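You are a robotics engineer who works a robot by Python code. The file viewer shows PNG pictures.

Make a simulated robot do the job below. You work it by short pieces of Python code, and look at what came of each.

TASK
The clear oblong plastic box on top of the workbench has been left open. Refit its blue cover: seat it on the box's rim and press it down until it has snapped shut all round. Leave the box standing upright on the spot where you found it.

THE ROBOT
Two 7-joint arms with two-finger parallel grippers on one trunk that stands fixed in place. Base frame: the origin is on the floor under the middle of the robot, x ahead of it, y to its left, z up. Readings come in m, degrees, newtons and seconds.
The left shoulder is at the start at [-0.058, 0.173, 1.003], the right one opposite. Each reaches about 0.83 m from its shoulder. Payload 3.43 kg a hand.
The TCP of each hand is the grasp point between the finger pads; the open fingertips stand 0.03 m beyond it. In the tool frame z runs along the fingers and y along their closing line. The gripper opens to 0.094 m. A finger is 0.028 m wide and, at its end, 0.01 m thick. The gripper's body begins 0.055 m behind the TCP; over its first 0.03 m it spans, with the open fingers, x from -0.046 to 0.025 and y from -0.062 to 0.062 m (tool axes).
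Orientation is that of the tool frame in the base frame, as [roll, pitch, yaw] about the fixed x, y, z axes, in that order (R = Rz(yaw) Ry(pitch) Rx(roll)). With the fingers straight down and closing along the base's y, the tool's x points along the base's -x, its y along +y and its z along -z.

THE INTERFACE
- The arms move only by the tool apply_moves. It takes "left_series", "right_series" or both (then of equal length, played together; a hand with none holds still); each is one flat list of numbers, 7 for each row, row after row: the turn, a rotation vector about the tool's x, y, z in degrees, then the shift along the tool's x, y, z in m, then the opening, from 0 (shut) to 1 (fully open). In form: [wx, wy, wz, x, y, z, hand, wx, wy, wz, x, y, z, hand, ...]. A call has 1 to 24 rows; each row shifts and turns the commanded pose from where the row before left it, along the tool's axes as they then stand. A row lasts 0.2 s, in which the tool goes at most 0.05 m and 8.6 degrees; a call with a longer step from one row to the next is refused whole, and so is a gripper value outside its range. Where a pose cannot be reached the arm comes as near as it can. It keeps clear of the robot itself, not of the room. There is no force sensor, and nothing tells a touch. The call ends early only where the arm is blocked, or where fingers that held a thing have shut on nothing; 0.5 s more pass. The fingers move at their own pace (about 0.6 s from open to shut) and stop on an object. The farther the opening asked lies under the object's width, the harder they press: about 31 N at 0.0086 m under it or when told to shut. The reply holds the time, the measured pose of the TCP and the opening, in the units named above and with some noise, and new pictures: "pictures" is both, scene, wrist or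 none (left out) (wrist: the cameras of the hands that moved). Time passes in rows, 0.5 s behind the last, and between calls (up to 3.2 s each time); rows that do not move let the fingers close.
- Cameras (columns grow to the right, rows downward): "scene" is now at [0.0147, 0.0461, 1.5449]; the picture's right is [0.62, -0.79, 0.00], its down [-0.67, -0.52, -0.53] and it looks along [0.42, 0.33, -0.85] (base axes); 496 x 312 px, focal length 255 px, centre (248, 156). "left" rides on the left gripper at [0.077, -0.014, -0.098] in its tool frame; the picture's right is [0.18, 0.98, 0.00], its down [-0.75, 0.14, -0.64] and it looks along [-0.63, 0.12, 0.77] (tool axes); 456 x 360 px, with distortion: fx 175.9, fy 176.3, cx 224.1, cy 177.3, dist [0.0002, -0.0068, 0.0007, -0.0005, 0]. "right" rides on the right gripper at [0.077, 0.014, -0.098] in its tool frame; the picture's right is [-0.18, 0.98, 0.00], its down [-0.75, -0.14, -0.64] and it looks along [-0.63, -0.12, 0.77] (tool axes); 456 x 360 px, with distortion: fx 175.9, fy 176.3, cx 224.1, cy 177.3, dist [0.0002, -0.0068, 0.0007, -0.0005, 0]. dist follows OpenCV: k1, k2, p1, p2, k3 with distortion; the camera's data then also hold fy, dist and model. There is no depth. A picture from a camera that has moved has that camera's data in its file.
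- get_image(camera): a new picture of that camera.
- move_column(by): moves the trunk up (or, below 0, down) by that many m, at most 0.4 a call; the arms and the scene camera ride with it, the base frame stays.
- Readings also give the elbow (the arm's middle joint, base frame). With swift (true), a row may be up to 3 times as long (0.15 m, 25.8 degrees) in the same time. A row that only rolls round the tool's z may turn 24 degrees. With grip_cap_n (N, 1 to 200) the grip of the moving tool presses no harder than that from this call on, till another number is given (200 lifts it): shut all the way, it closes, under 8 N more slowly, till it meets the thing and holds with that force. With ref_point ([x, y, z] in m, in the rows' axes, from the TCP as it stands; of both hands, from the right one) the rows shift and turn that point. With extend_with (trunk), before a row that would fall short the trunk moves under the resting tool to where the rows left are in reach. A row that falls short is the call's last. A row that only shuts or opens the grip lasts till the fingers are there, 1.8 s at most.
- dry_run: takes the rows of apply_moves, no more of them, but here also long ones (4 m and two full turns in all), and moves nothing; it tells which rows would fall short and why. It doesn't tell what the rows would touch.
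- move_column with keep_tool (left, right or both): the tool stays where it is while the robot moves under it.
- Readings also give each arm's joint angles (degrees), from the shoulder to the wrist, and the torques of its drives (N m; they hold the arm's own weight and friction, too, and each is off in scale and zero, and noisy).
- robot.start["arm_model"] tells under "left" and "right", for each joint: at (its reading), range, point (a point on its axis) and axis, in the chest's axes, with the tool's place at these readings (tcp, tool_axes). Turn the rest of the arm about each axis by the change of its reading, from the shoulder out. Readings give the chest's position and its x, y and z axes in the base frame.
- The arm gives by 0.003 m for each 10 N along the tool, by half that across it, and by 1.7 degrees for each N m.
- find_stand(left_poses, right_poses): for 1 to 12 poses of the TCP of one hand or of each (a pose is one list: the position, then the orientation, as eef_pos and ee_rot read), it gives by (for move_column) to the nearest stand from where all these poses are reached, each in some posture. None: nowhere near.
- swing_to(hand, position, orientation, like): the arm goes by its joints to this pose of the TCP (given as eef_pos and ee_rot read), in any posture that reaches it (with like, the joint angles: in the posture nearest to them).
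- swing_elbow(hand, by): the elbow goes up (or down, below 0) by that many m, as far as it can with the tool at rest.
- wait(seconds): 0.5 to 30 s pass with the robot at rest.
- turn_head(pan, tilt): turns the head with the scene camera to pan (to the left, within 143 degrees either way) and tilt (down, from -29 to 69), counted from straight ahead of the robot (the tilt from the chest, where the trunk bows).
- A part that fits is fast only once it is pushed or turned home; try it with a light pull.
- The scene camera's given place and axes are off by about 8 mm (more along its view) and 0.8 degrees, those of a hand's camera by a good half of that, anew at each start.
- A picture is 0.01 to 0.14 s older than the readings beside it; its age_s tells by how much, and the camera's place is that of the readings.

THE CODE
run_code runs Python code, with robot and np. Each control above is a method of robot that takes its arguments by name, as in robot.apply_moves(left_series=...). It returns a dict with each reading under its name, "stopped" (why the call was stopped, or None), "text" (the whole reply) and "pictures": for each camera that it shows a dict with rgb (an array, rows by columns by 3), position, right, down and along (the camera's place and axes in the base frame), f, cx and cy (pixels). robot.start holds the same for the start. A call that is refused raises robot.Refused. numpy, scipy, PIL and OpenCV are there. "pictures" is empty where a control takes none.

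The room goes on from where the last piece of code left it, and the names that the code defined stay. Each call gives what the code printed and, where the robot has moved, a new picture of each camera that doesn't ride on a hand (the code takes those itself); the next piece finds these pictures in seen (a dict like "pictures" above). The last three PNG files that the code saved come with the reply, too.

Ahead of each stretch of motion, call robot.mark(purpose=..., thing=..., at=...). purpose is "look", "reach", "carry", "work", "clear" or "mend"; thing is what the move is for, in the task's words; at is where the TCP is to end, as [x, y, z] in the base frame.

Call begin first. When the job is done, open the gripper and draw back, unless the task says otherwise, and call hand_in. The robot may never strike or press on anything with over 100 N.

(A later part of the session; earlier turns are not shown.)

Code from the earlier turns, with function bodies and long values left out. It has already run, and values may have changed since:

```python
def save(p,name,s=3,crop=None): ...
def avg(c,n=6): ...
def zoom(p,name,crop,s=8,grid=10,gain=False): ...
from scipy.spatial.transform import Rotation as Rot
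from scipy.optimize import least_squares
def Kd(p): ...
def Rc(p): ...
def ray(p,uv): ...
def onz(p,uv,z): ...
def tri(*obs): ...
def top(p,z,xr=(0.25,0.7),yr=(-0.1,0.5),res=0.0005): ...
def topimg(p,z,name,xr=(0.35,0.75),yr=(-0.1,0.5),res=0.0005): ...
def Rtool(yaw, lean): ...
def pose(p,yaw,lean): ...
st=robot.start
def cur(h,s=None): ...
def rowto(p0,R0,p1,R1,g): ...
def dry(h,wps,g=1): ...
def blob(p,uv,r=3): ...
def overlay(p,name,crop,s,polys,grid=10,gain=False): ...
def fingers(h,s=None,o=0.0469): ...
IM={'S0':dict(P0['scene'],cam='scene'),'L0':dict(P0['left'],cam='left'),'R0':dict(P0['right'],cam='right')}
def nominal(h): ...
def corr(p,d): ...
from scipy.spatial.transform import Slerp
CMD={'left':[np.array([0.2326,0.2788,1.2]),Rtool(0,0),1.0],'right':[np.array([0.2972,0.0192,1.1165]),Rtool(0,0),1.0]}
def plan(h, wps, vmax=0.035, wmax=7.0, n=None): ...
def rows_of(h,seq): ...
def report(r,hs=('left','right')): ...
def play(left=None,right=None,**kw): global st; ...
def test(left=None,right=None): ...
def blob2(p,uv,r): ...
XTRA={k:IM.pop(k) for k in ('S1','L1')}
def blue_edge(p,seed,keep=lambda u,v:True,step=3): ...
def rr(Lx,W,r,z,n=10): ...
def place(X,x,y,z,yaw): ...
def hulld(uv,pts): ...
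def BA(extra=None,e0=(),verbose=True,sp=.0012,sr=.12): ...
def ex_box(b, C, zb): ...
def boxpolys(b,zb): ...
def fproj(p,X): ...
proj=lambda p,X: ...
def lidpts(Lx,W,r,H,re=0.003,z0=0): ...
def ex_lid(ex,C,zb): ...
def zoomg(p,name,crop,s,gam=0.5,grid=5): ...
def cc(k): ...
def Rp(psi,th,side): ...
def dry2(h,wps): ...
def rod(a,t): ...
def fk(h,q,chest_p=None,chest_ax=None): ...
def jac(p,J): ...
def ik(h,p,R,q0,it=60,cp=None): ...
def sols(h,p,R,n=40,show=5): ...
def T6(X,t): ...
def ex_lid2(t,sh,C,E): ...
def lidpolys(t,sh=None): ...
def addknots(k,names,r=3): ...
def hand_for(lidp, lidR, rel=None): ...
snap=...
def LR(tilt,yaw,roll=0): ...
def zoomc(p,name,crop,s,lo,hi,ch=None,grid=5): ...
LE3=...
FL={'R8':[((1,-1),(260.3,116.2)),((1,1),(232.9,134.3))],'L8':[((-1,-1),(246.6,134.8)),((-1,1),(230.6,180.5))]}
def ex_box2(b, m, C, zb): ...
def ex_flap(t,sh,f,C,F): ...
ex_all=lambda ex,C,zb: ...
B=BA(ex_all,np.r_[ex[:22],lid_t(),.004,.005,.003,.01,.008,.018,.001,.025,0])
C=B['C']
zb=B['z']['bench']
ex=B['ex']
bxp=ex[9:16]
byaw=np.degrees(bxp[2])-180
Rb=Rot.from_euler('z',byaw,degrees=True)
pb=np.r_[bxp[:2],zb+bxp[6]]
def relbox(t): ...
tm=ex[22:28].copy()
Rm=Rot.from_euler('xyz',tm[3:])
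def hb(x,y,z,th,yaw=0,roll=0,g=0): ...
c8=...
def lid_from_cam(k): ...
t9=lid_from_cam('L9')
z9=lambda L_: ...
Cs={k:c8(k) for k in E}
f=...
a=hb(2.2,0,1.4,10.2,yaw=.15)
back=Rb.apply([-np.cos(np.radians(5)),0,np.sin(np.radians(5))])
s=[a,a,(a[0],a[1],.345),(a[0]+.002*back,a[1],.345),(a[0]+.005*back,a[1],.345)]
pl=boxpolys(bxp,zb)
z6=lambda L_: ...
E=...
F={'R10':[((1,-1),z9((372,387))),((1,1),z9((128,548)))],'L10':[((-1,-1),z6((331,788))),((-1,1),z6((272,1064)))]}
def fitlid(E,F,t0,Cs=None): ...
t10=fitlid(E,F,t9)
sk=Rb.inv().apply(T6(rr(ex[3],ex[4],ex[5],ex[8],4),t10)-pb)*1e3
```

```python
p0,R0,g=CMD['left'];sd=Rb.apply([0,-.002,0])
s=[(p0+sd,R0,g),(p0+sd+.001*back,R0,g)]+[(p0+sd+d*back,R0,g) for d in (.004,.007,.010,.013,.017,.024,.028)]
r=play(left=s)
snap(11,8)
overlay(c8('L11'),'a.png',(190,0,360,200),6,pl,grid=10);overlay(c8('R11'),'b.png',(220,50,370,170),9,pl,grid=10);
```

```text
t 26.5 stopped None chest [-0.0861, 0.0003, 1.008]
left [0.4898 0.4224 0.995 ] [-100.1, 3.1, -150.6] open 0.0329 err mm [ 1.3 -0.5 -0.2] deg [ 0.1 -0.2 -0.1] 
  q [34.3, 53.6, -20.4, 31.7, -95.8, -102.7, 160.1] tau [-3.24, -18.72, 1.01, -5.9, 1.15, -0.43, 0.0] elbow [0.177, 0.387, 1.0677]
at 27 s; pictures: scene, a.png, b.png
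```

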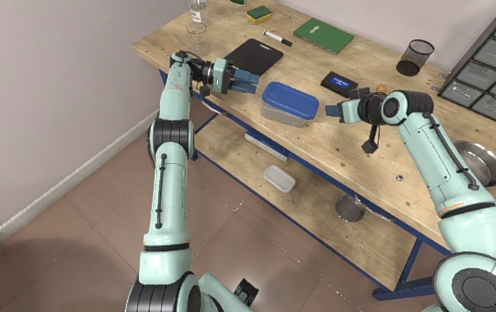

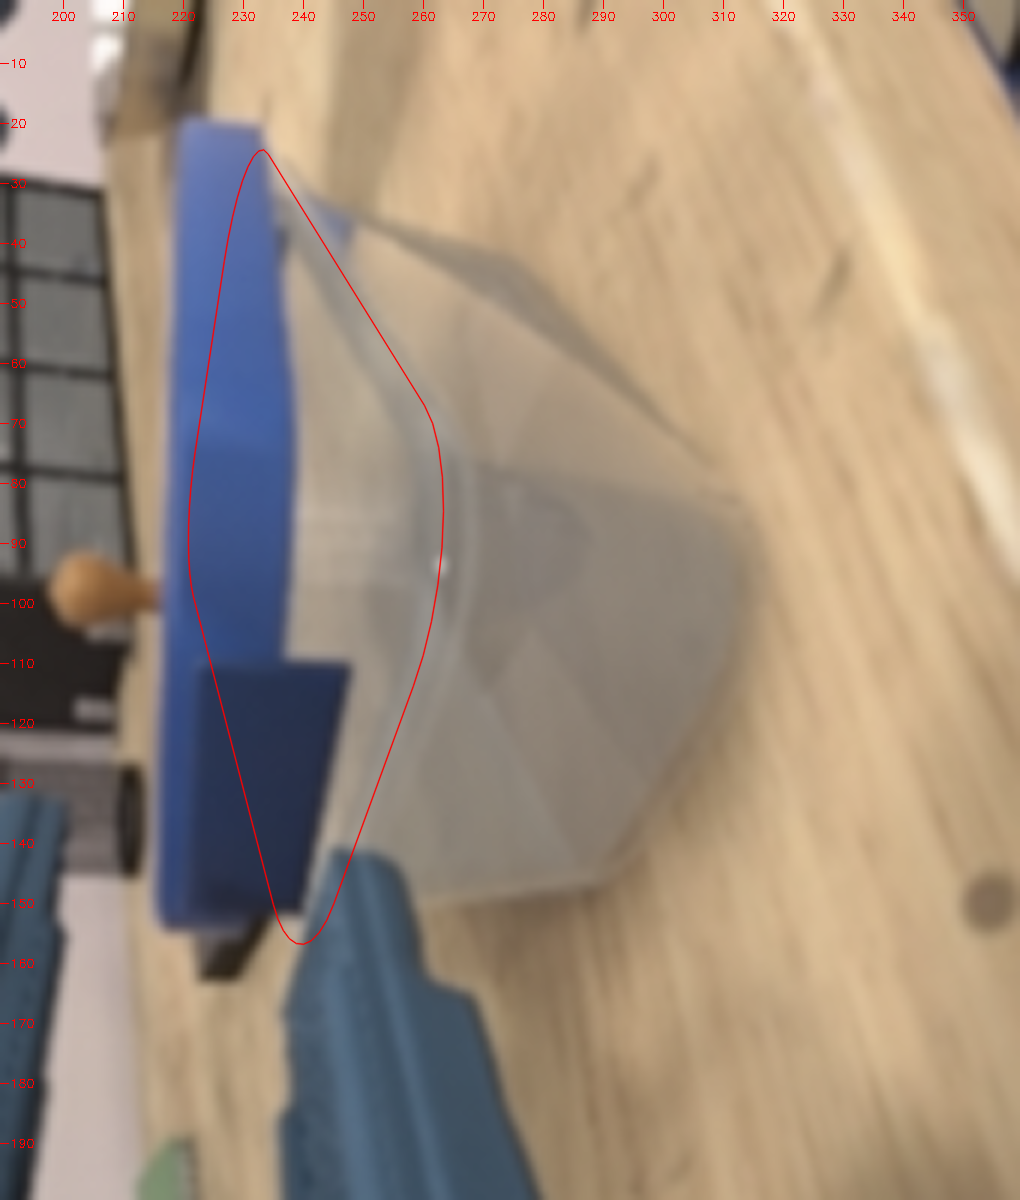

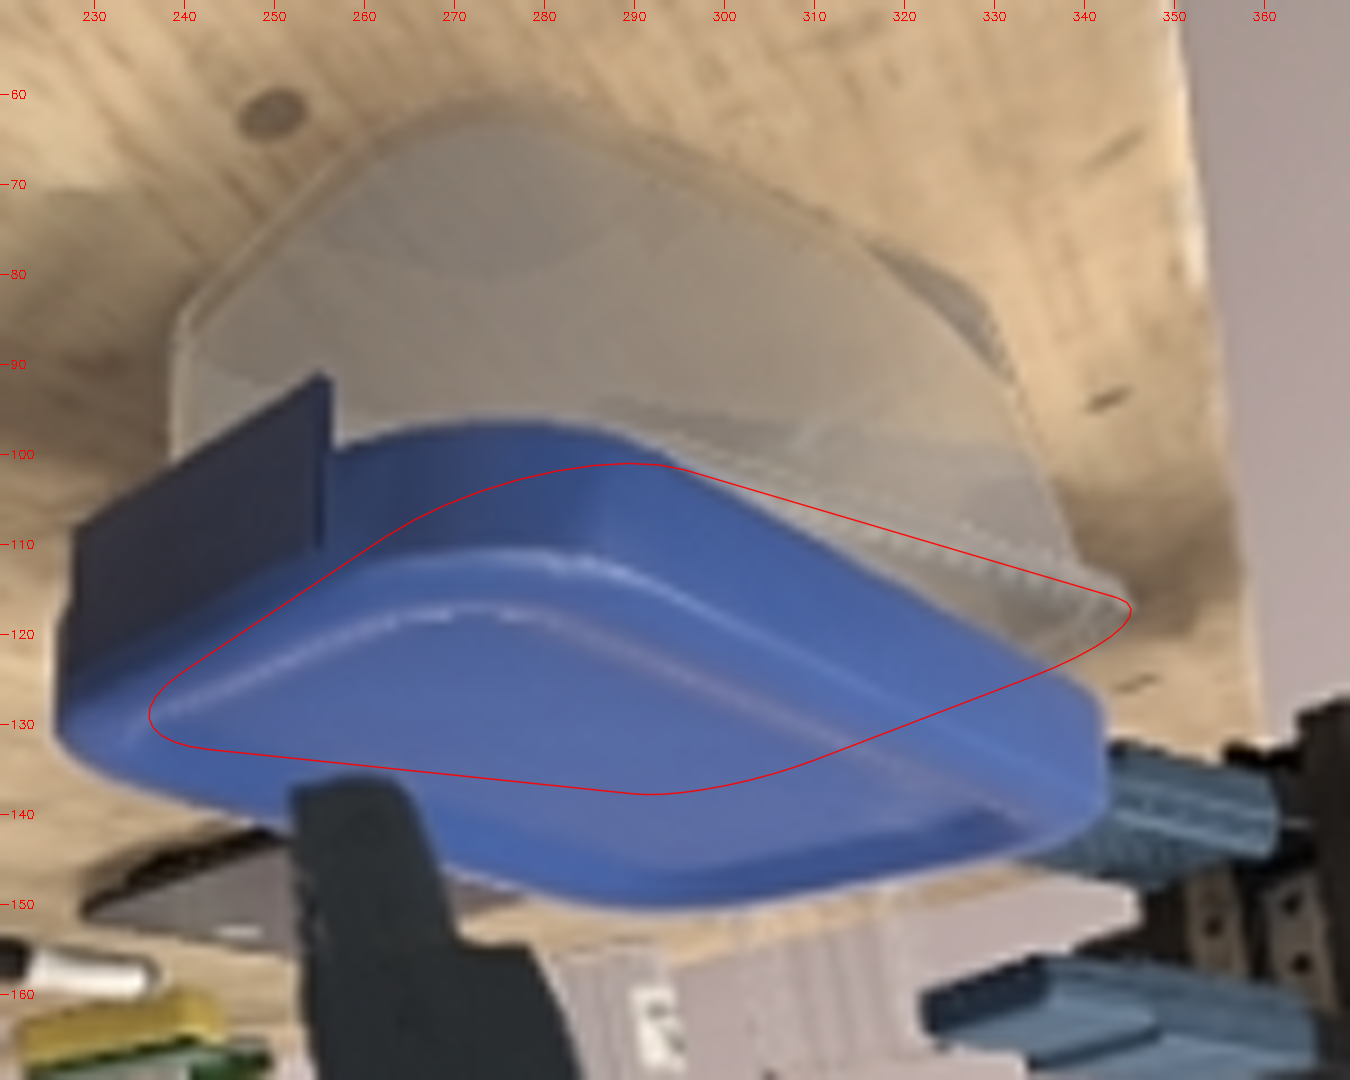

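```python
E={'R11':z9([(336,455),(420,430),(520,419),(620,437),(700,473),(850,555),(1000,640),(1085,692),(1104,730),(1107,810),(1070,843),(950,873),(780,903),(650,913),(540,900),(450,874),(250,825),(120,786),(55,725)]),
'L11':z6([(188,117),(225,121),(261,128),(276,220),(290,340),(297,450),(292,570),(283,655),(175,220),(169,360),(165,520),(159,700),(155,860),(165,928),(230,931)]),'S11':blue_edge(XTRA['S11'],(290,97),lambda u,v:u>273 or v>88,4)}
F={'R11':[((1,-1),z9((323,370))),((1,1),z9((75,526)))],'L11':[((-1,-1),z6((353,665))),((-1,1),z6((302,915)))]}
t11=fitlid(E,F,t10)
def show(t):
    print((Rb.inv().apply(T6(rr(ex[3],ex[4],ex[5],ex[8],3),t)-pb)*1e3).round(1).tolist())
    print('flaps',(Rb.inv().apply(T6(np.array([[sx*ex[3]/2,sy*.025,0] for sx in (1,-1) for sy in (-1,1)]),t)-pb)*1e3).round(1).tolist())
show(t11)
for k in ('R11','L11'): print(k,{n:fproj(c8(k),B['X'][n])[0].round(1) for n in ('k1','k2','k3','k4')})
zoomc(XTRA['L11'],'b.png',(205,80,285,170),12,30,200);overlay(c8('S11'),'a.png',(240,60,335,135),11,lidpolys(t11)+boxpolys(bxp,zb));
```

```text
fit (array([ 9.5,  2.1, -7.7]), array([-6.58,  7.7 , -2.26])) 0.4379646004651023
[[94.6, 17.2, -12.2], [86.1, 39.2, -13.4], [64.7, 49.0, -11.5], [-41.1, 53.2, 2.8], [-62.9, 45.1, 6.7], [-72.4, 23.7, 10.4], [-73.2, -11.0, 14.4], [-64.8, -33.0, 15.7], [-43.4, -42.9, 13.8], [62.4, -47.0, -0.6], [84.3, -38.9, -4.5], [93.7, -17.6, -8.2], [94.6, 17.2, -12.2]]
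flaps [[92.3, -26.0, -16.1], [93.5, 23.7, -21.8], [-74.6, -19.4, 6.5], [-73.4, 30.2, 0.8]]
R11 {'k1': array([303.1,  23.4]), 'k2': array([250.2,  62.2]), 'k3': array([342.7,  94. ]), 'k4': array([343.7,  66.1])}
L11 {'k1': array([287.2,  -0.1]), 'k2': array([265.8,  52.9]), 'k3': array([354.2, 149.1]), 'k4': array([328.4,  46. ])}
at 27 s; pictures: b.png, a.png
```

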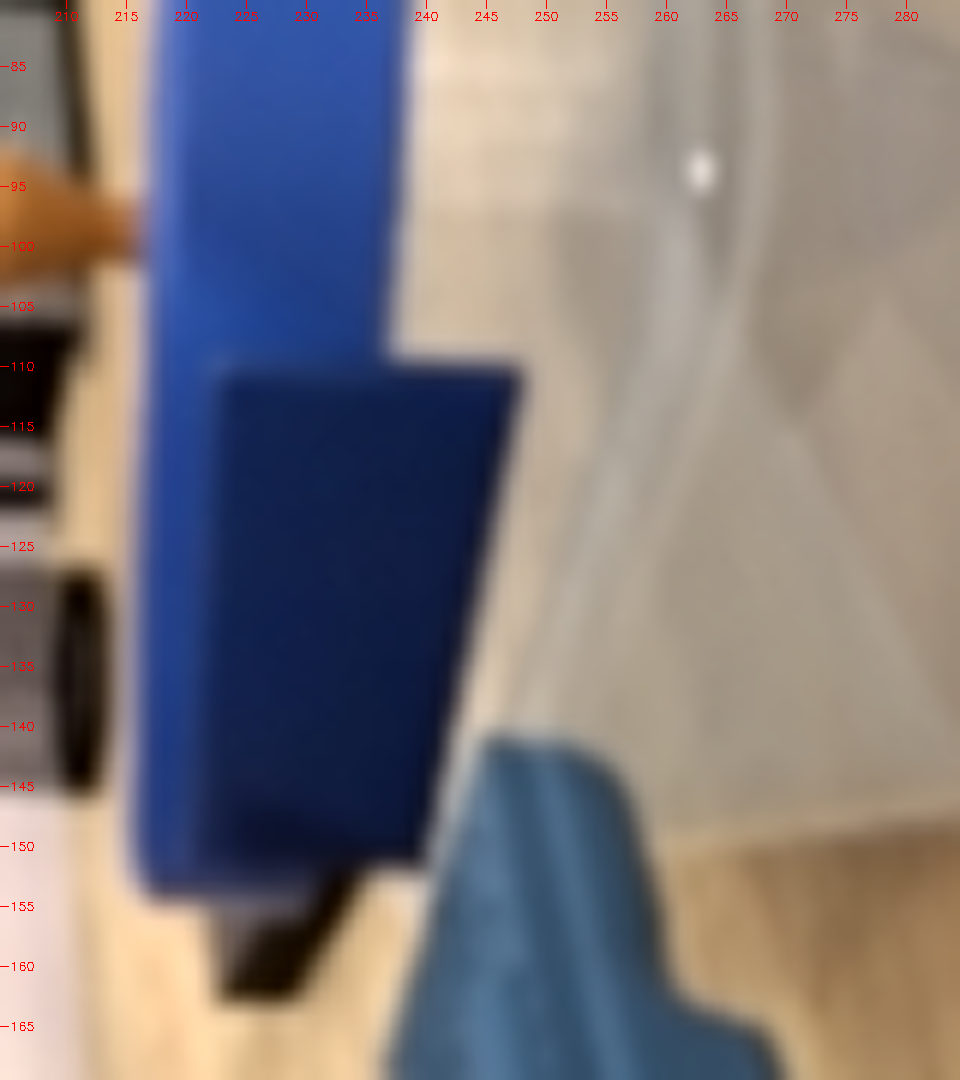

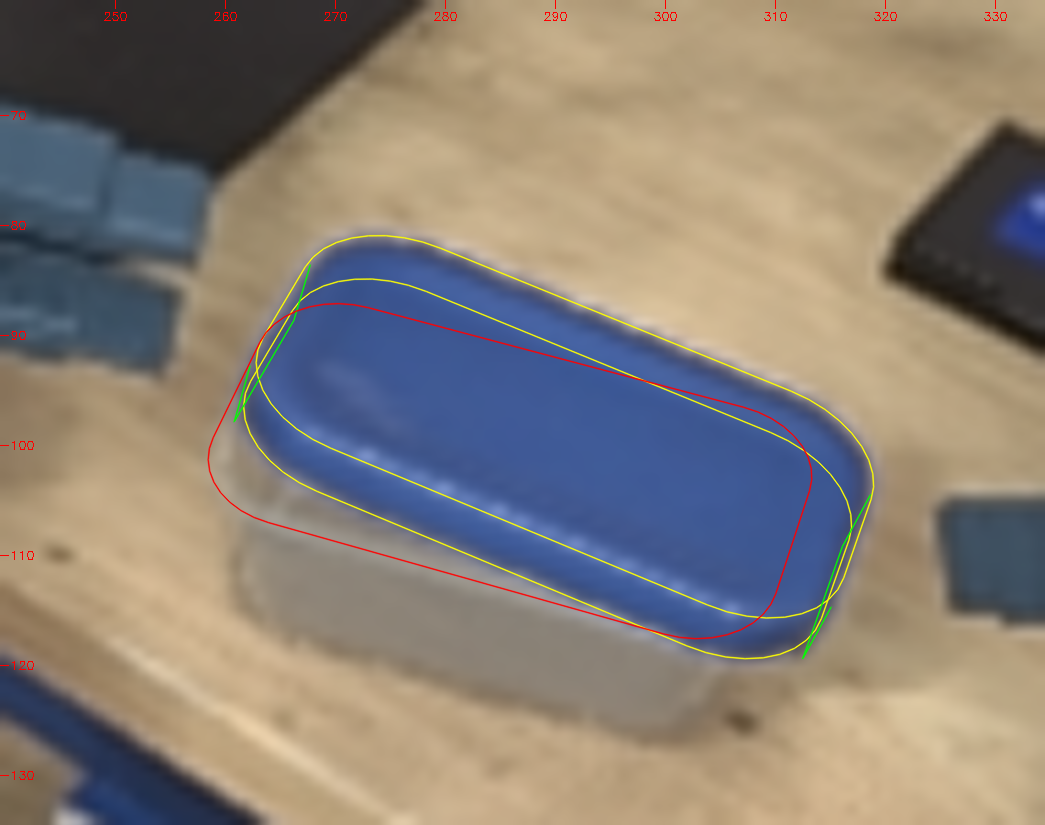

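```python
Rr=Rtool(55,45);tipc=np.array([-.013,.0075,.0288])
def rb(x,y,z,R=None,tip=None,g=0):
    R=Rr if R is None else R; tip=tipc if tip is None else tip
    return (pb+Rb.apply(np.array([x,y,z])*1e-3)-R.apply(tip),R,g)
s1=plan('right',[rb(108,16,12),rb(101,16,-3)],vmax=.018)
sv=CMD['right'];CMD['right']=list(s1[-1]);s2=plan('right',[rb(84.3,15,-3)],vmax=.003);CMD['right']=sv
t=test(right=s1+s2);print(len(s1+s2),t,s2[-1][0])
if 'every' in t:
    robot.mark(purpose='mend',thing='blue cover',at=[float(x) for x in s2[-1][0]])
    r=play(right=s1+s2)
    snap(12,8)
    overlay(c8('L12'),'a.png',(190,0,360,200),6,pl,grid=10);overlay(c8('R12'),'b.png',(180,60,420,220),6,pl,grid=10);overlay(c8('S12'),'c.png',(240,60,335,135),11,pl)
```

```text
13 every row is in reach [0.56023782 0.19882013 0.96776182]
t 29.6 stopped None chest [-0.0861, 0.0002, 1.008]
right [0.5591 0.1978 0.9691] [-179.5, 45.1, -124.7] open 0.0002 err mm [-1.1 -1.   1.3] deg [-0.1 -0.3 -0.1] 
  q [-17.1, 64.1, 38.4, 45.4, -44.8, 42.8, -14.8] tau [-8.69, -19.06, 5.35, -4.57, 0.11, -0.69, 0.11] elbow [0.2423, -0.11, 1.1112]
at 30 s; pictures: scene, a.png, b.png, c.png
```

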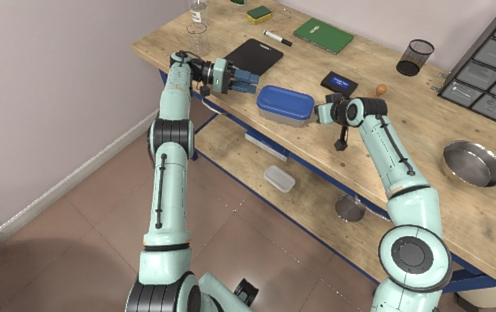

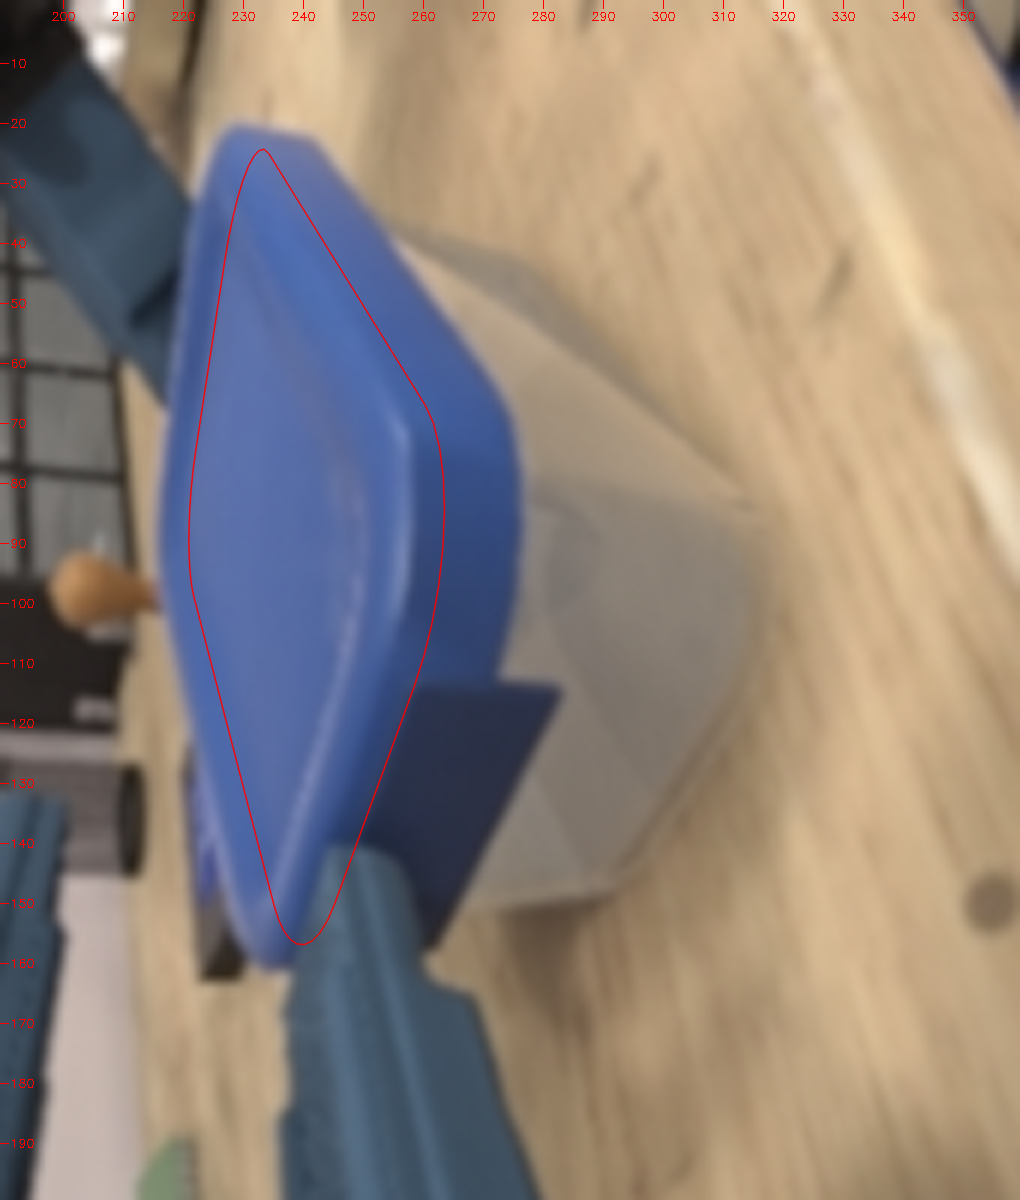

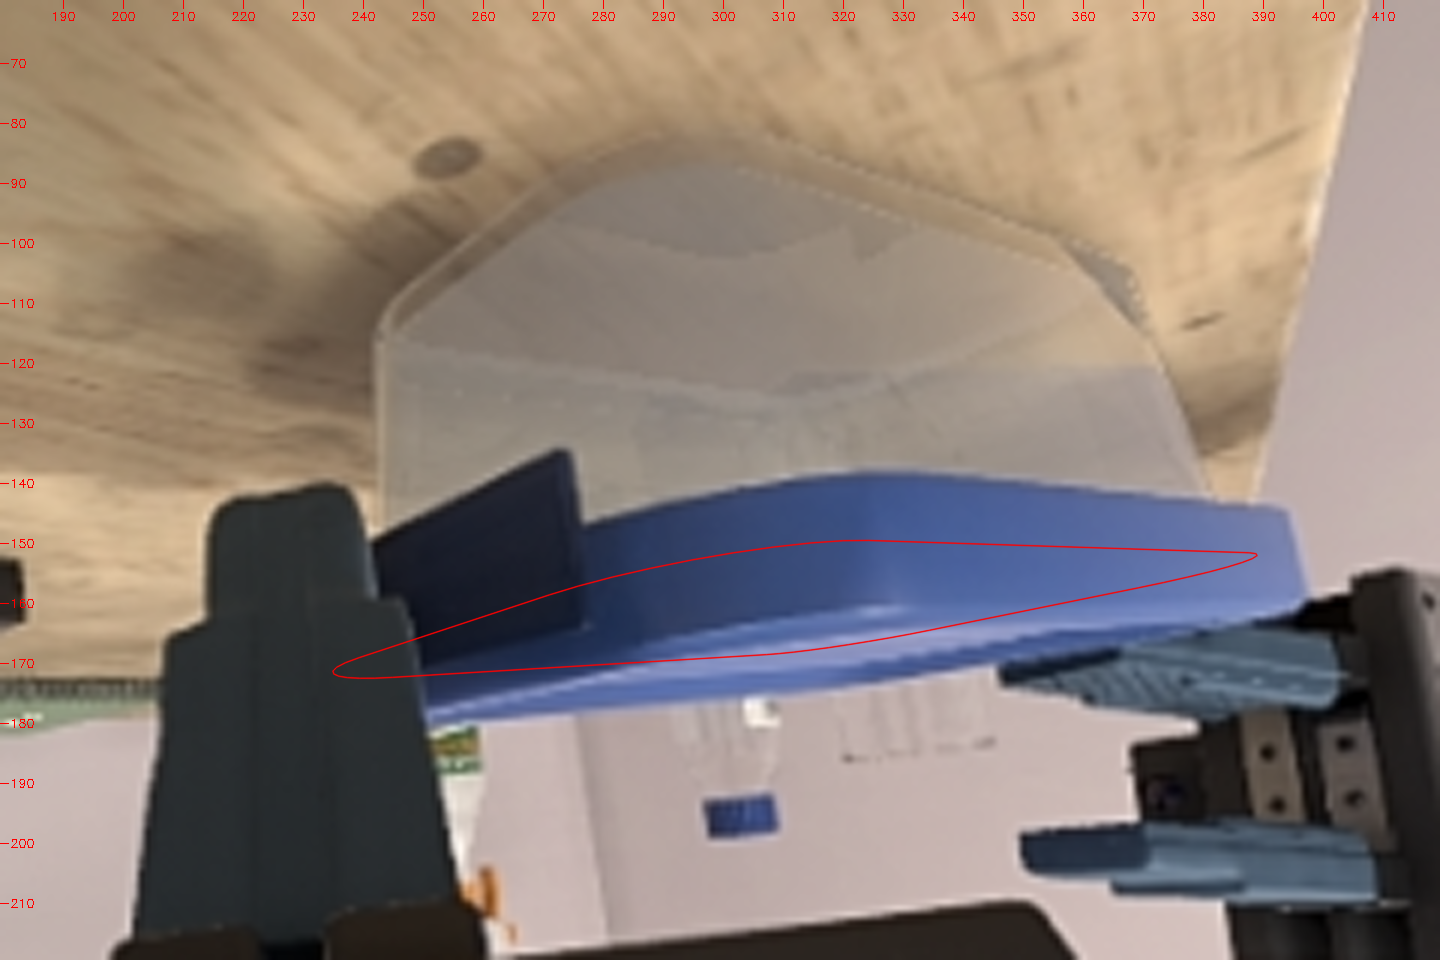

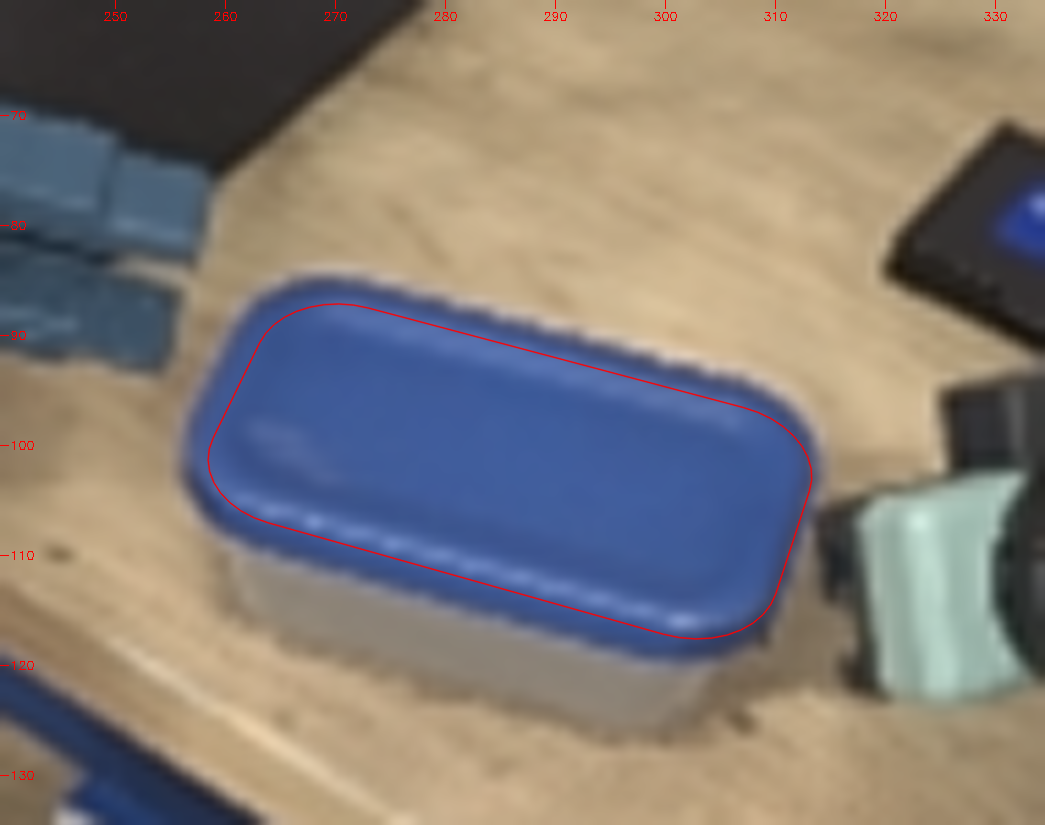

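```python
z6r=lambda L_:np.array(L_)/6+[179.5,59.5]
E={'R12':z6r([(585,524),(680,500),(800,475),(880,470),(1000,478),(1150,494),(1284,508),(1298,560),(1000,666),(850,688),(650,708),(450,723)]),
'L12':z6([(235,124),(275,129),(315,138),(400,242),(470,340),(512,415),(524,500),(516,600),(499,678),(205,170),(183,260),(169,390),(159,540),(175,680),(205,840),(240,945),(275,969)]),'S12':blue_edge(XTRA['S12'],(290,97),lambda u,v:u<309 or v<103,4)}
F={'R12':[((1,-1),z6r((566,446)))],'L12':[((-1,-1),z6((563,688))),((-1,1),z6((435,951)))]}
t12=fitlid(E,F,np.r_[pb-[0,0,.02],0,0,np.radians(byaw)]);show(t12)
E12,F12=E,F
print({n:fproj(c8('R12'),B['X'][n])[0].round(1) for n in ('k1','k2','k3','k4')},z6r([(447,158),(1202,321)]))
def body(b):
    m=ex[28:34];return place(np.vstack([rr(b[3]-2*m[2],b[4]-2*m[2],b[5]-m[2],b[6]-.005),rr(b[3]-2*m[3],b[4]-2*m[4],m[5],0.001)]),b[0],b[1],zb,b[2])
D={'R12':z6r([(376,480),(376,340),(400,290),(520,195),(620,142),(700,128),(800,150),(950,200),(1100,255),(1160,360),(1205,480)]),'L12':z6([(440,236),(525,262),(620,360),(740,490),(772,570),(735,730),(680,830),(605,897),(500,908)])}
f=least_squares(lambda v:np.concatenate([hulld(fproj(c8(k),body(np.r_[v,bxp[3:]])),D[k]) for k in D]),bxp[:3],x_scale='jac')
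print('box moved',(Rb.inv().apply(np.r_[f.x[:2]-bxp[:2],0])*1e3).round(1),np.degrees(f.x[2]-bxp[2]).round(2),f.fun.std())
```

```text
fit (array([ -3.9,  -1.3, -17.2]), array([-0.3 , -0.05,  0.17])) 0.6479285974236186
[[80.4, 16.5, -8.3], [71.2, 38.3, -8.4], [49.4, 47.3, -8.5], [-57.5, 47.0, -8.6], [-79.3, 37.8, -8.6], [-88.3, 16.0, -8.5], [-88.2, -19.0, -8.3], [-79.0, -40.8, -8.2], [-57.2, -49.8, -8.1], [49.7, -49.5, -8.0], [71.5, -40.3, -8.0], [80.5, -18.5, -8.1], [80.4, 16.5, -8.3]]
flaps [[80.5, -26.0, -17.0], [80.3, 24.0, -17.3], [-88.1, -26.6, -17.2], [-88.3, 23.4, -17.4]]
{'k1': array([342.8,  26.5]), 'k2': array([253.3,  85.2]), 'k3': array([379.4, 112.6]), 'k4': array([391.3,  82.8])} [[254.          85.83333333]
 [379.83333333 113.        ]]
box moved [-4.  0.  0.] -0.02 0.7626981471909018
at 30 s; pictures: none, as the robot has not moved
```

```python
Rpr=Rtool(byaw+90,10)
lowc=np.array([.0133,0,.0295])
ctr=np.r_[t12[:2],t12[2]+.026]
def lp(dz,g=.95): return (ctr+[0,0,dz]-Rpr.apply(lowc),Rpr,g)
p0,R0,g=CMD['left'];sl=Slerp([0,1],Rot.concatenate([R0,Rpr]))
sL=plan('left',[(p0+[.004,-.015,.03],sl(.25),.4),(np.r_[(p0[:2]*.25+lp(0)[0][:2]*.75),1.035],sl(.75),.75),lp(.006)],wmax=8)
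n=len(sL)
sR=plan('right',[rb(98,8,-6)],n=4);sR+=[sR[-1]]*(n-4)
lo=[round(float((p+R.apply([[a,b*(g*.047+.01),.03] for a in(-.014,.014) for b in(-1,1)]))[:,2].min()),3) for p,R,g in sL]
t=test(left=sL+[lp(-.02)],right=sR+[sR[-1]]);print(n,t,lo,ctr)
if 'every' in t:
    robot.mark(purpose='reach',thing='blue cover',at=[float(x) for x in lp(0)[0]])
    r=play(left=sL,right=sR)
    snap(13,8);st13=st
    pl=lidpolys(t12)
    overlay(c8('L13'),'a.png',(60,40,400,260),4,pl,grid=20);overlay(c8('R13'),'b.png',(180,60,420,220),6,pl,grid=10)
```

```text
11 every row is in reach [0.967, 0.975, 0.984, 0.982, 0.981, 0.982, 0.985, 0.989, 0.982, 0.976, 0.974] [0.52840775 0.3062356  0.96838749]
t 32.4 stopped None chest [-0.086, 0.0002, 1.008]
left [0.5391 0.3077 1.0055] [179.8, 9.8, -162.1] open 0.0888 err mm [ 3.1 -1.  -0.2] deg [0.1 0.3 0. ] 
  q [-17.9, 53.1, -73.8, 37.2, -139.7, -85.0, 172.6] tau [-5.39, -14.97, -2.75, -4.7, 0.1, 0.05, -0.02] elbow [0.2274, 0.193, 1.1532]
right [0.5566 0.1821 0.9641] [-179.5, 45.1, -124.7] open 0.0002 err mm [-1.2 -1.5 -0.7] deg [-0.1 -0.3 -0.1] 
  q [-14.2, 61.7, 38.4, 50.6, -44.5, 40.7, -14.3] tau [-8.17, -19.25, 5.42, -4.86, 0.04, -0.7, 0.09] elbow [0.245, -0.131, 1.1183]
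at 32 s; pictures: scene, a.png, b.png
```

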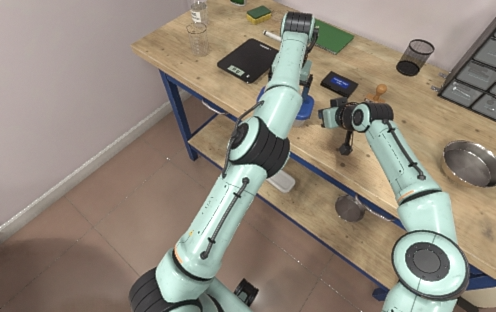

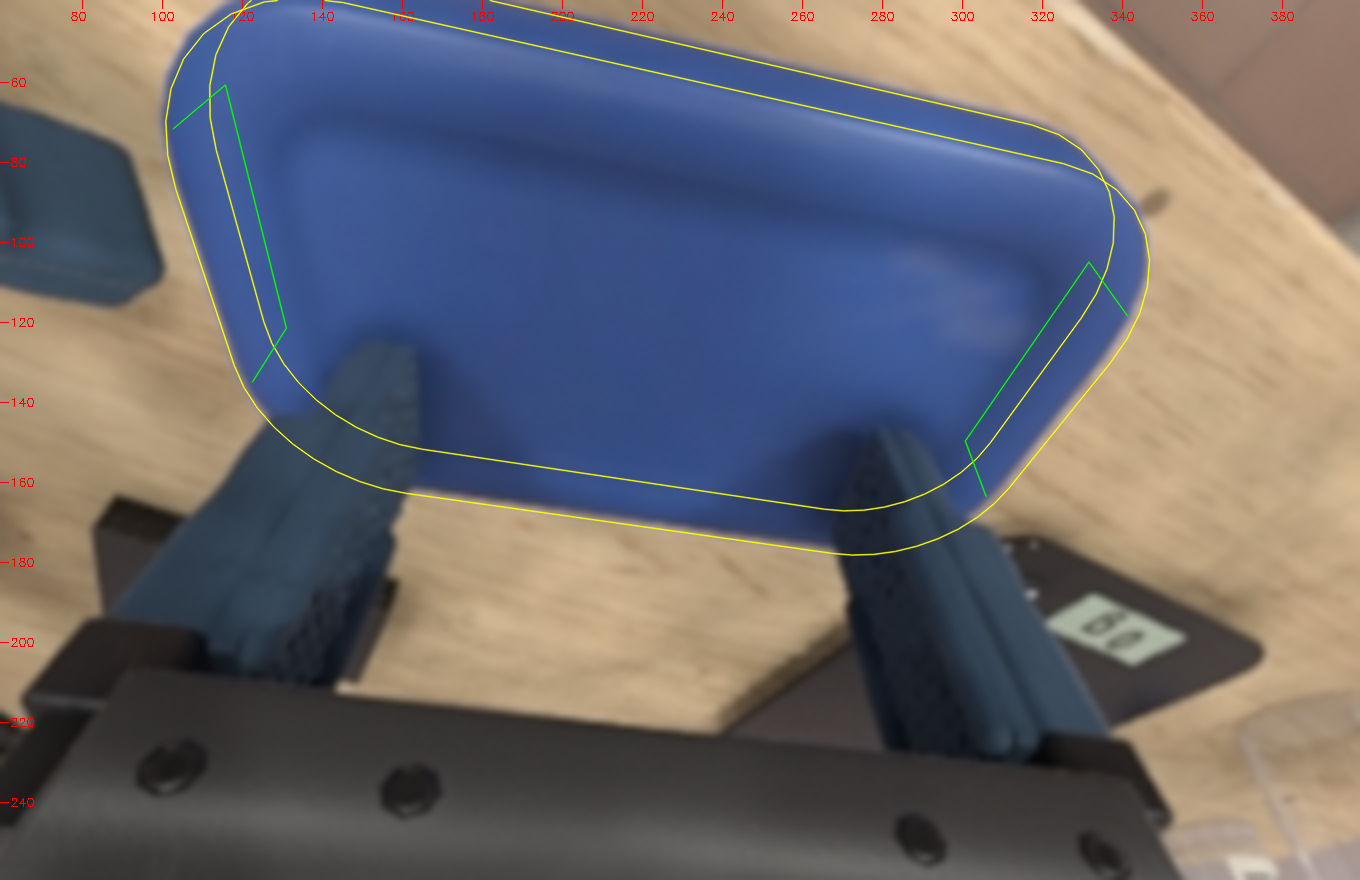

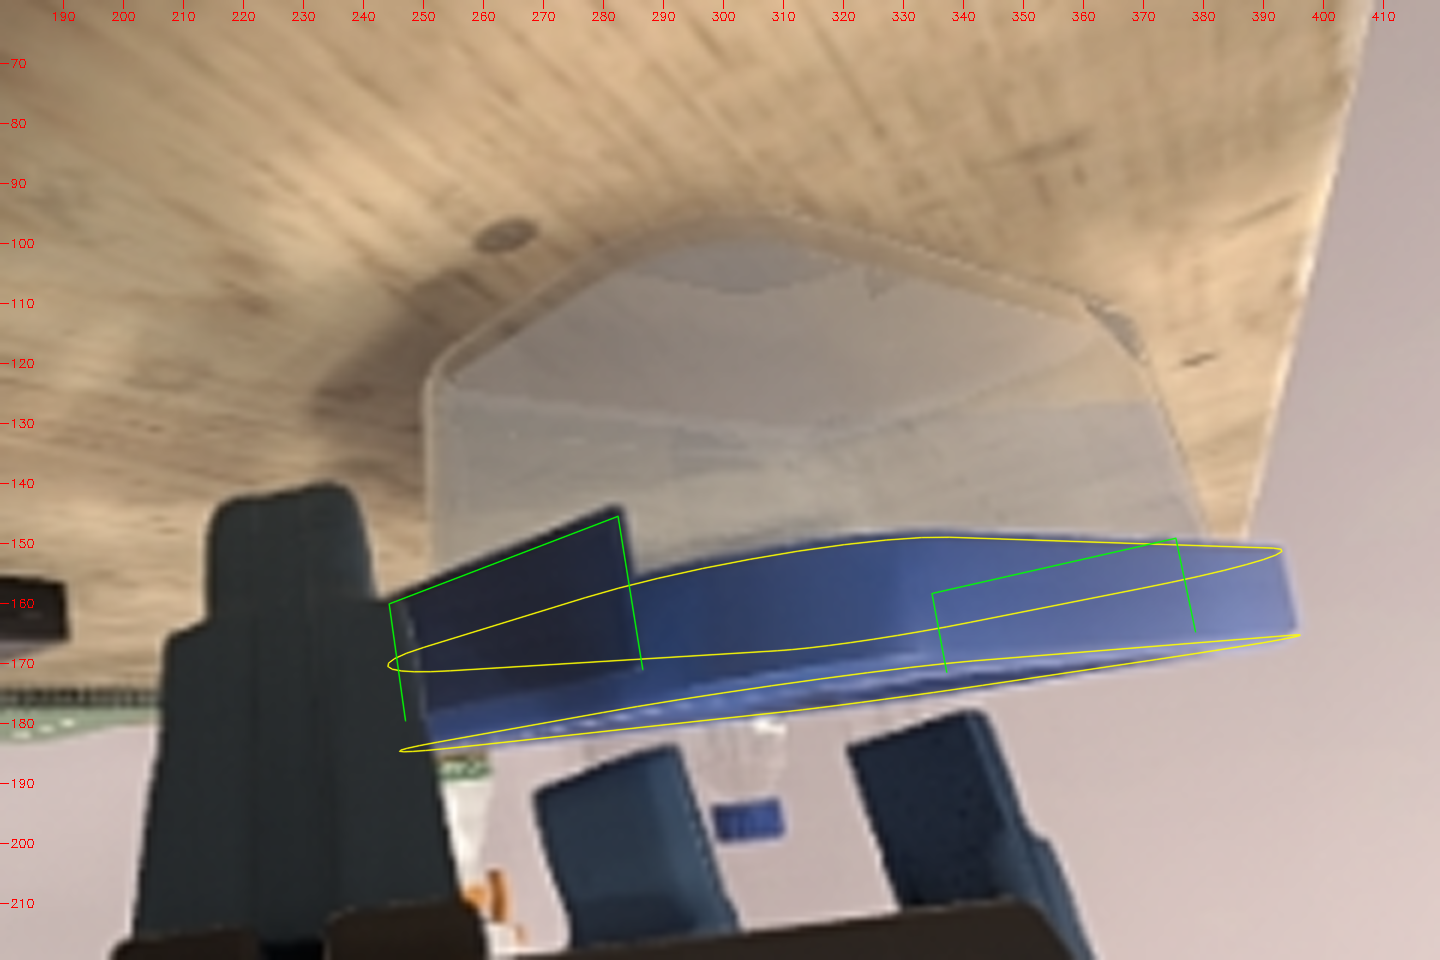

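```python
ctr[:2]+=[-.002,.001]
def force(s,s0=None,h='left'):
    s0=s0 or st13;p,T,J=fk(h,s[h+'_joint angles']);A=jac(p,J)
    d=np.array(s[h+'_joint torques'])-np.array(s0[h+'_joint torques']);return np.linalg.lstsq(A.T,d,rcond=None)[0].round(1)
def edges(p,cols=(255,270,295,310,330,350,370,386),y0=135,y1=166):
    a=np.asarray(p['rgb'],float)[...,0];out=[]
    for c in cols:
        v=a[y0:y1,c-1:c+2].mean(1);th=(v[:3].mean()+v[-3:].mean())/2;j=np.argmax(v<th);out.append(y0+j-1+(v[j-1]-th)/(v[j-1]-v[j]))
    return np.array(out)
robot.mark(purpose='work',thing='blue cover',at=[float(x) for x in lp(-.004)[0]])
r=play(left=[lp(d) for d in (.002,-.001,-.004,-.0065,-.009,-.011)])
snap(14,6)
print('force',force(st));print(edges(XTRA['R13']).round(1),(edges(XTRA['R14'])-edges(XTRA['R13'])).round(2))
overlay(c8('R14'),'b.png',(180,60,420,220),6,pl,grid=10);
```

```text
t 33.8 stopped None chest [-0.0868, -0.0003, 1.0079]
left [0.5336 0.3078 0.9948] [-180.0, 10.4, -162.3] open 0.0888 err mm [-0.4 -1.9  6.1] deg [ 0.1 -0.4 -0.2] 
  q [-20.9, 55.5, -82.4, 42.8, -132.0, -83.5, 168.4] tau [-2.48, -8.78, -1.22, -1.3, -0.2, -0.26, -0.06] elbow [0.2282, 0.1781, 1.153]
force [ -4.   -0.1 -14.5   0.4  -0.9   0. ]
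[154.5 148.7 153.1 150.3 148.2 148.5 149.4 150.2] [-2.18 -2.56 -2.24 -2.6  -2.43 -1.97 -1.93 -1.71]
at 34 s; pictures: scene, b.png
```

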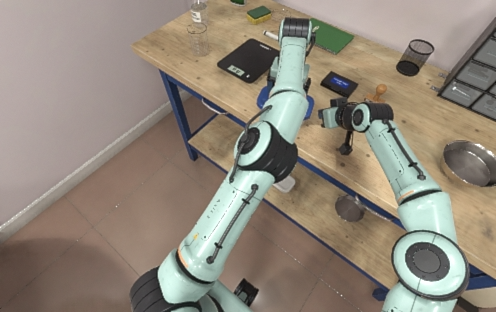

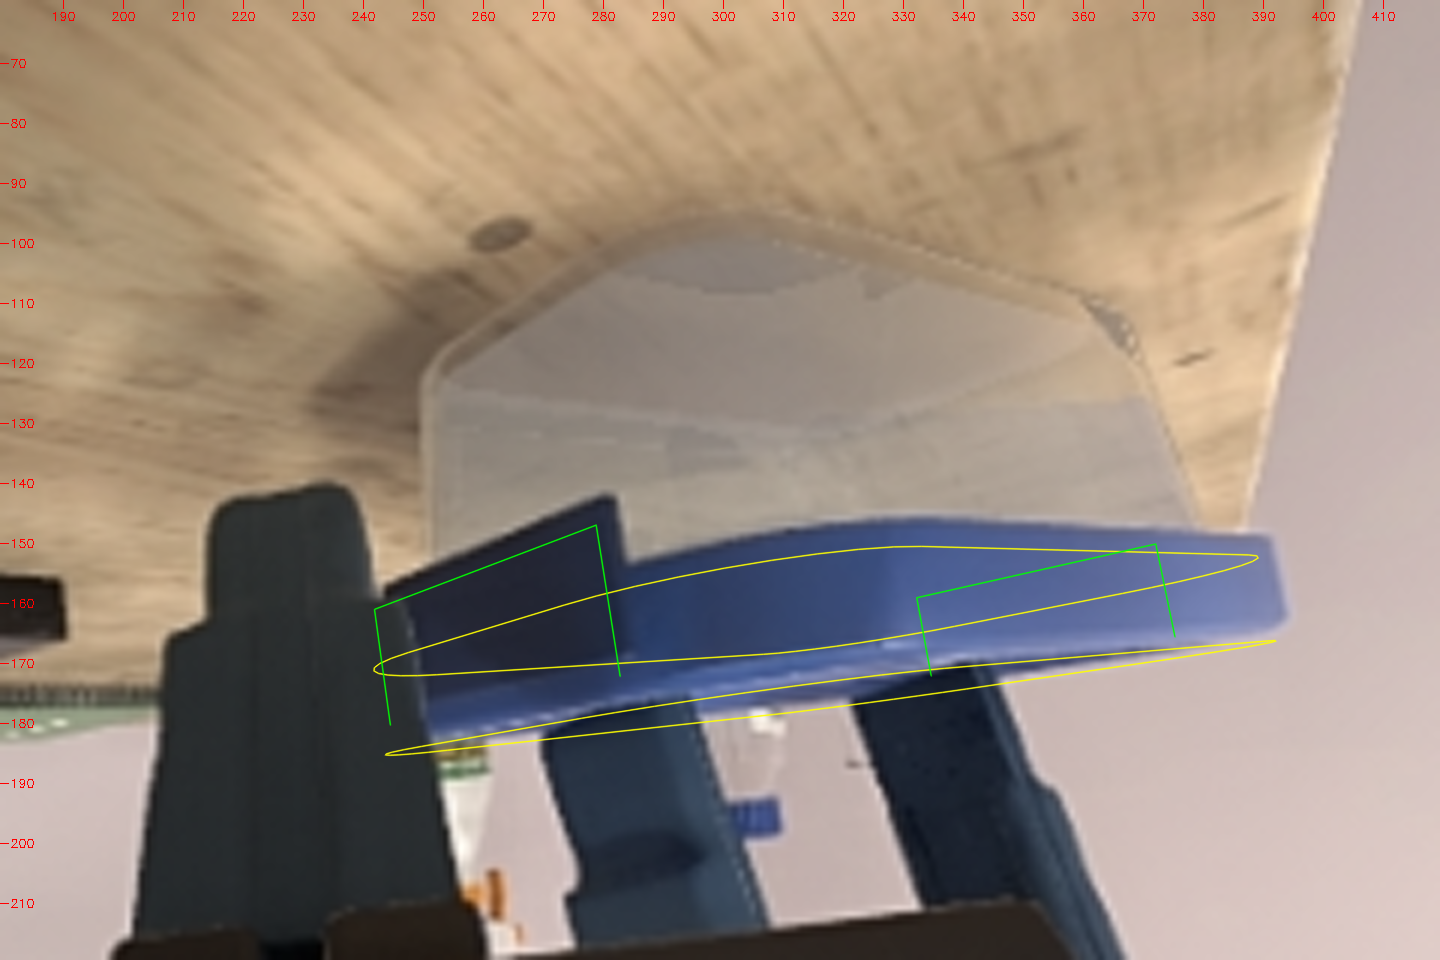

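```python
r=play(left=[lp(d) for d in (-.0135,-.016,-.0185)])
snap(15,6)
print('force',force(st));print((edges(XTRA['R15'])-edges(XTRA['R13'])).round(2))
for k in ('R13','R14','R15'): print(blob2(XTRA[k],(263,98),7),blob(XTRA[k],(379,119))[0])
overlay(c8('R13')|{'rgb':XTRA['R15']['rgb']},'b.png',(180,60,420,220),6,pl,grid=10);
```

```text
t 34.8 stopped None chest [-0.0873, -0.0016, 1.0075]
left [0.5334 0.3077 0.9946] [-179.9, 10.7, -162.2] open 0.0888 err mm [-0.6 -2.  13.4] deg [ 0.1 -0.7 -0.1] 
  q [-21.2, 55.5, -82.5, 43.4, -131.9, -83.0, 168.2] tau [-1.03, -1.95, 1.08, 2.54, -0.26, -1.1, -0.17] elbow [0.231, 0.1724, 1.155]
force [-17.1  -4.9 -31.6   1.4  -3.3  -0. ]
[-2.67 -3.05 -2.62 -2.87 -2.69 -2.1  -2.16 -1.9 ]
(np.float64(263.7), np.float64(101.06)) [378.65 119.6 ]
(np.float64(263.04), np.float64(100.77)) [377.8  119.34]
(np.float64(262.76), np.float64(100.8)) [377.19 119.27]
at 35 s; pictures: scene, b.png
```

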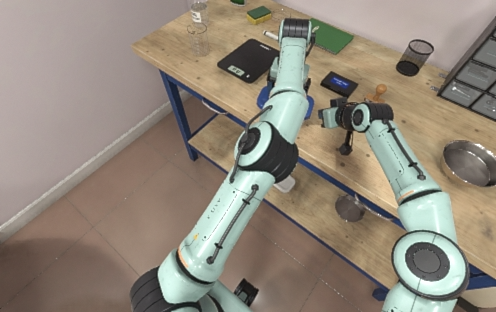

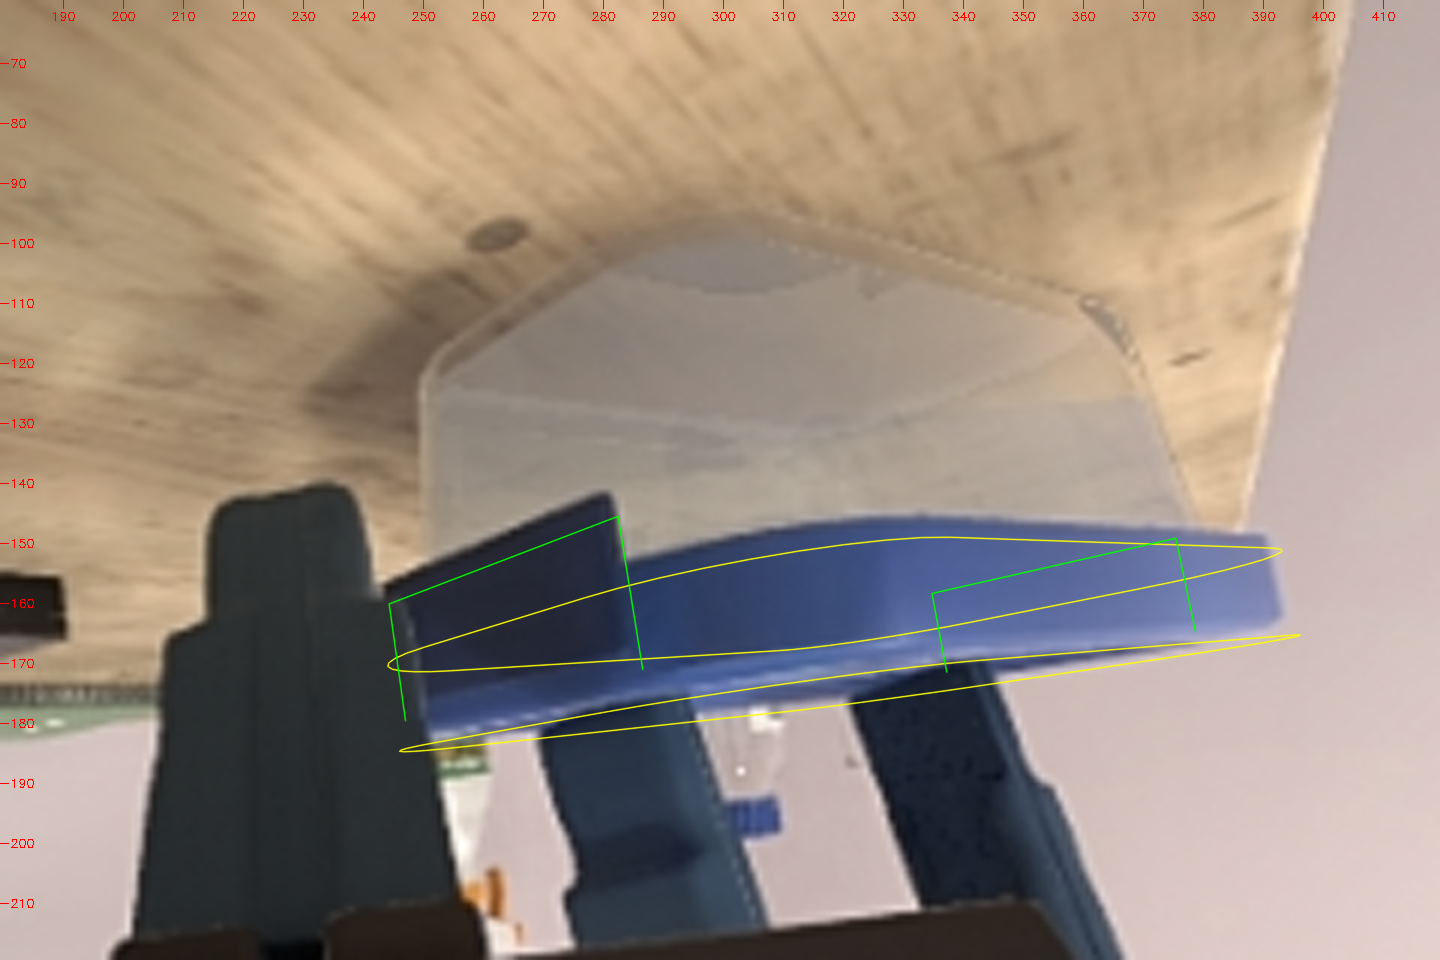

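```python
up=(lp(.05)[0]+[-.045,0,0],Rpr,.95)
s=[lp(-.011),lp(-.002),lp(.012),(lp(.035)[0]+[-.02,0,0],Rpr,.95),up]
t=test(left=s);print(t)
robot.mark(purpose='clear',thing='blue cover',at=[float(x) for x in up[0]])
r=play(left=s)
snap(16,8)
print((edges(XTRA['R16'])-edges(XTRA['R13'])).round(2))
for k in ('R13','R16'): print(blob2(XTRA[k],(263,98),7),blob(XTRA[k],(379,119))[0])
overlay(c8('R13')|{'rgb':XTRA['R16']['rgb']},'b.png',(180,60,420,220),6,pl,grid=10);overlay(c8('L16'),'a.png',(60,40,400,260),4,pl,grid=20);
```

```text
every row is in reach
t 36.2 stopped None chest [-0.087, 0.0005, 1.0069]
left [0.4902 0.3102 1.0519] [-179.9, 10.2, -162.2] open 0.0888 err mm [1.2 0.5 2.2] deg [-0.  -0.2 -0.1] 
  q [-31.8, 49.7, -91.4, 54.1, -133.9, -85.9, 163.2] tau [-5.53, -12.16, -3.91, -4.58, 0.04, 0.07, -0.04] elbow [0.1996, 0.1524, 1.1977]
[-2.11 -2.46 -2.22 -2.62 -2.56 -2.   -1.97 -1.76]
(np.float64(263.7), np.float64(101.06)) [378.65 119.6 ]
(np.float64(263.28), np.float64(100.69)) [377.92 119.25]
at 36 s; pictures: scene, b.png, a.png
```

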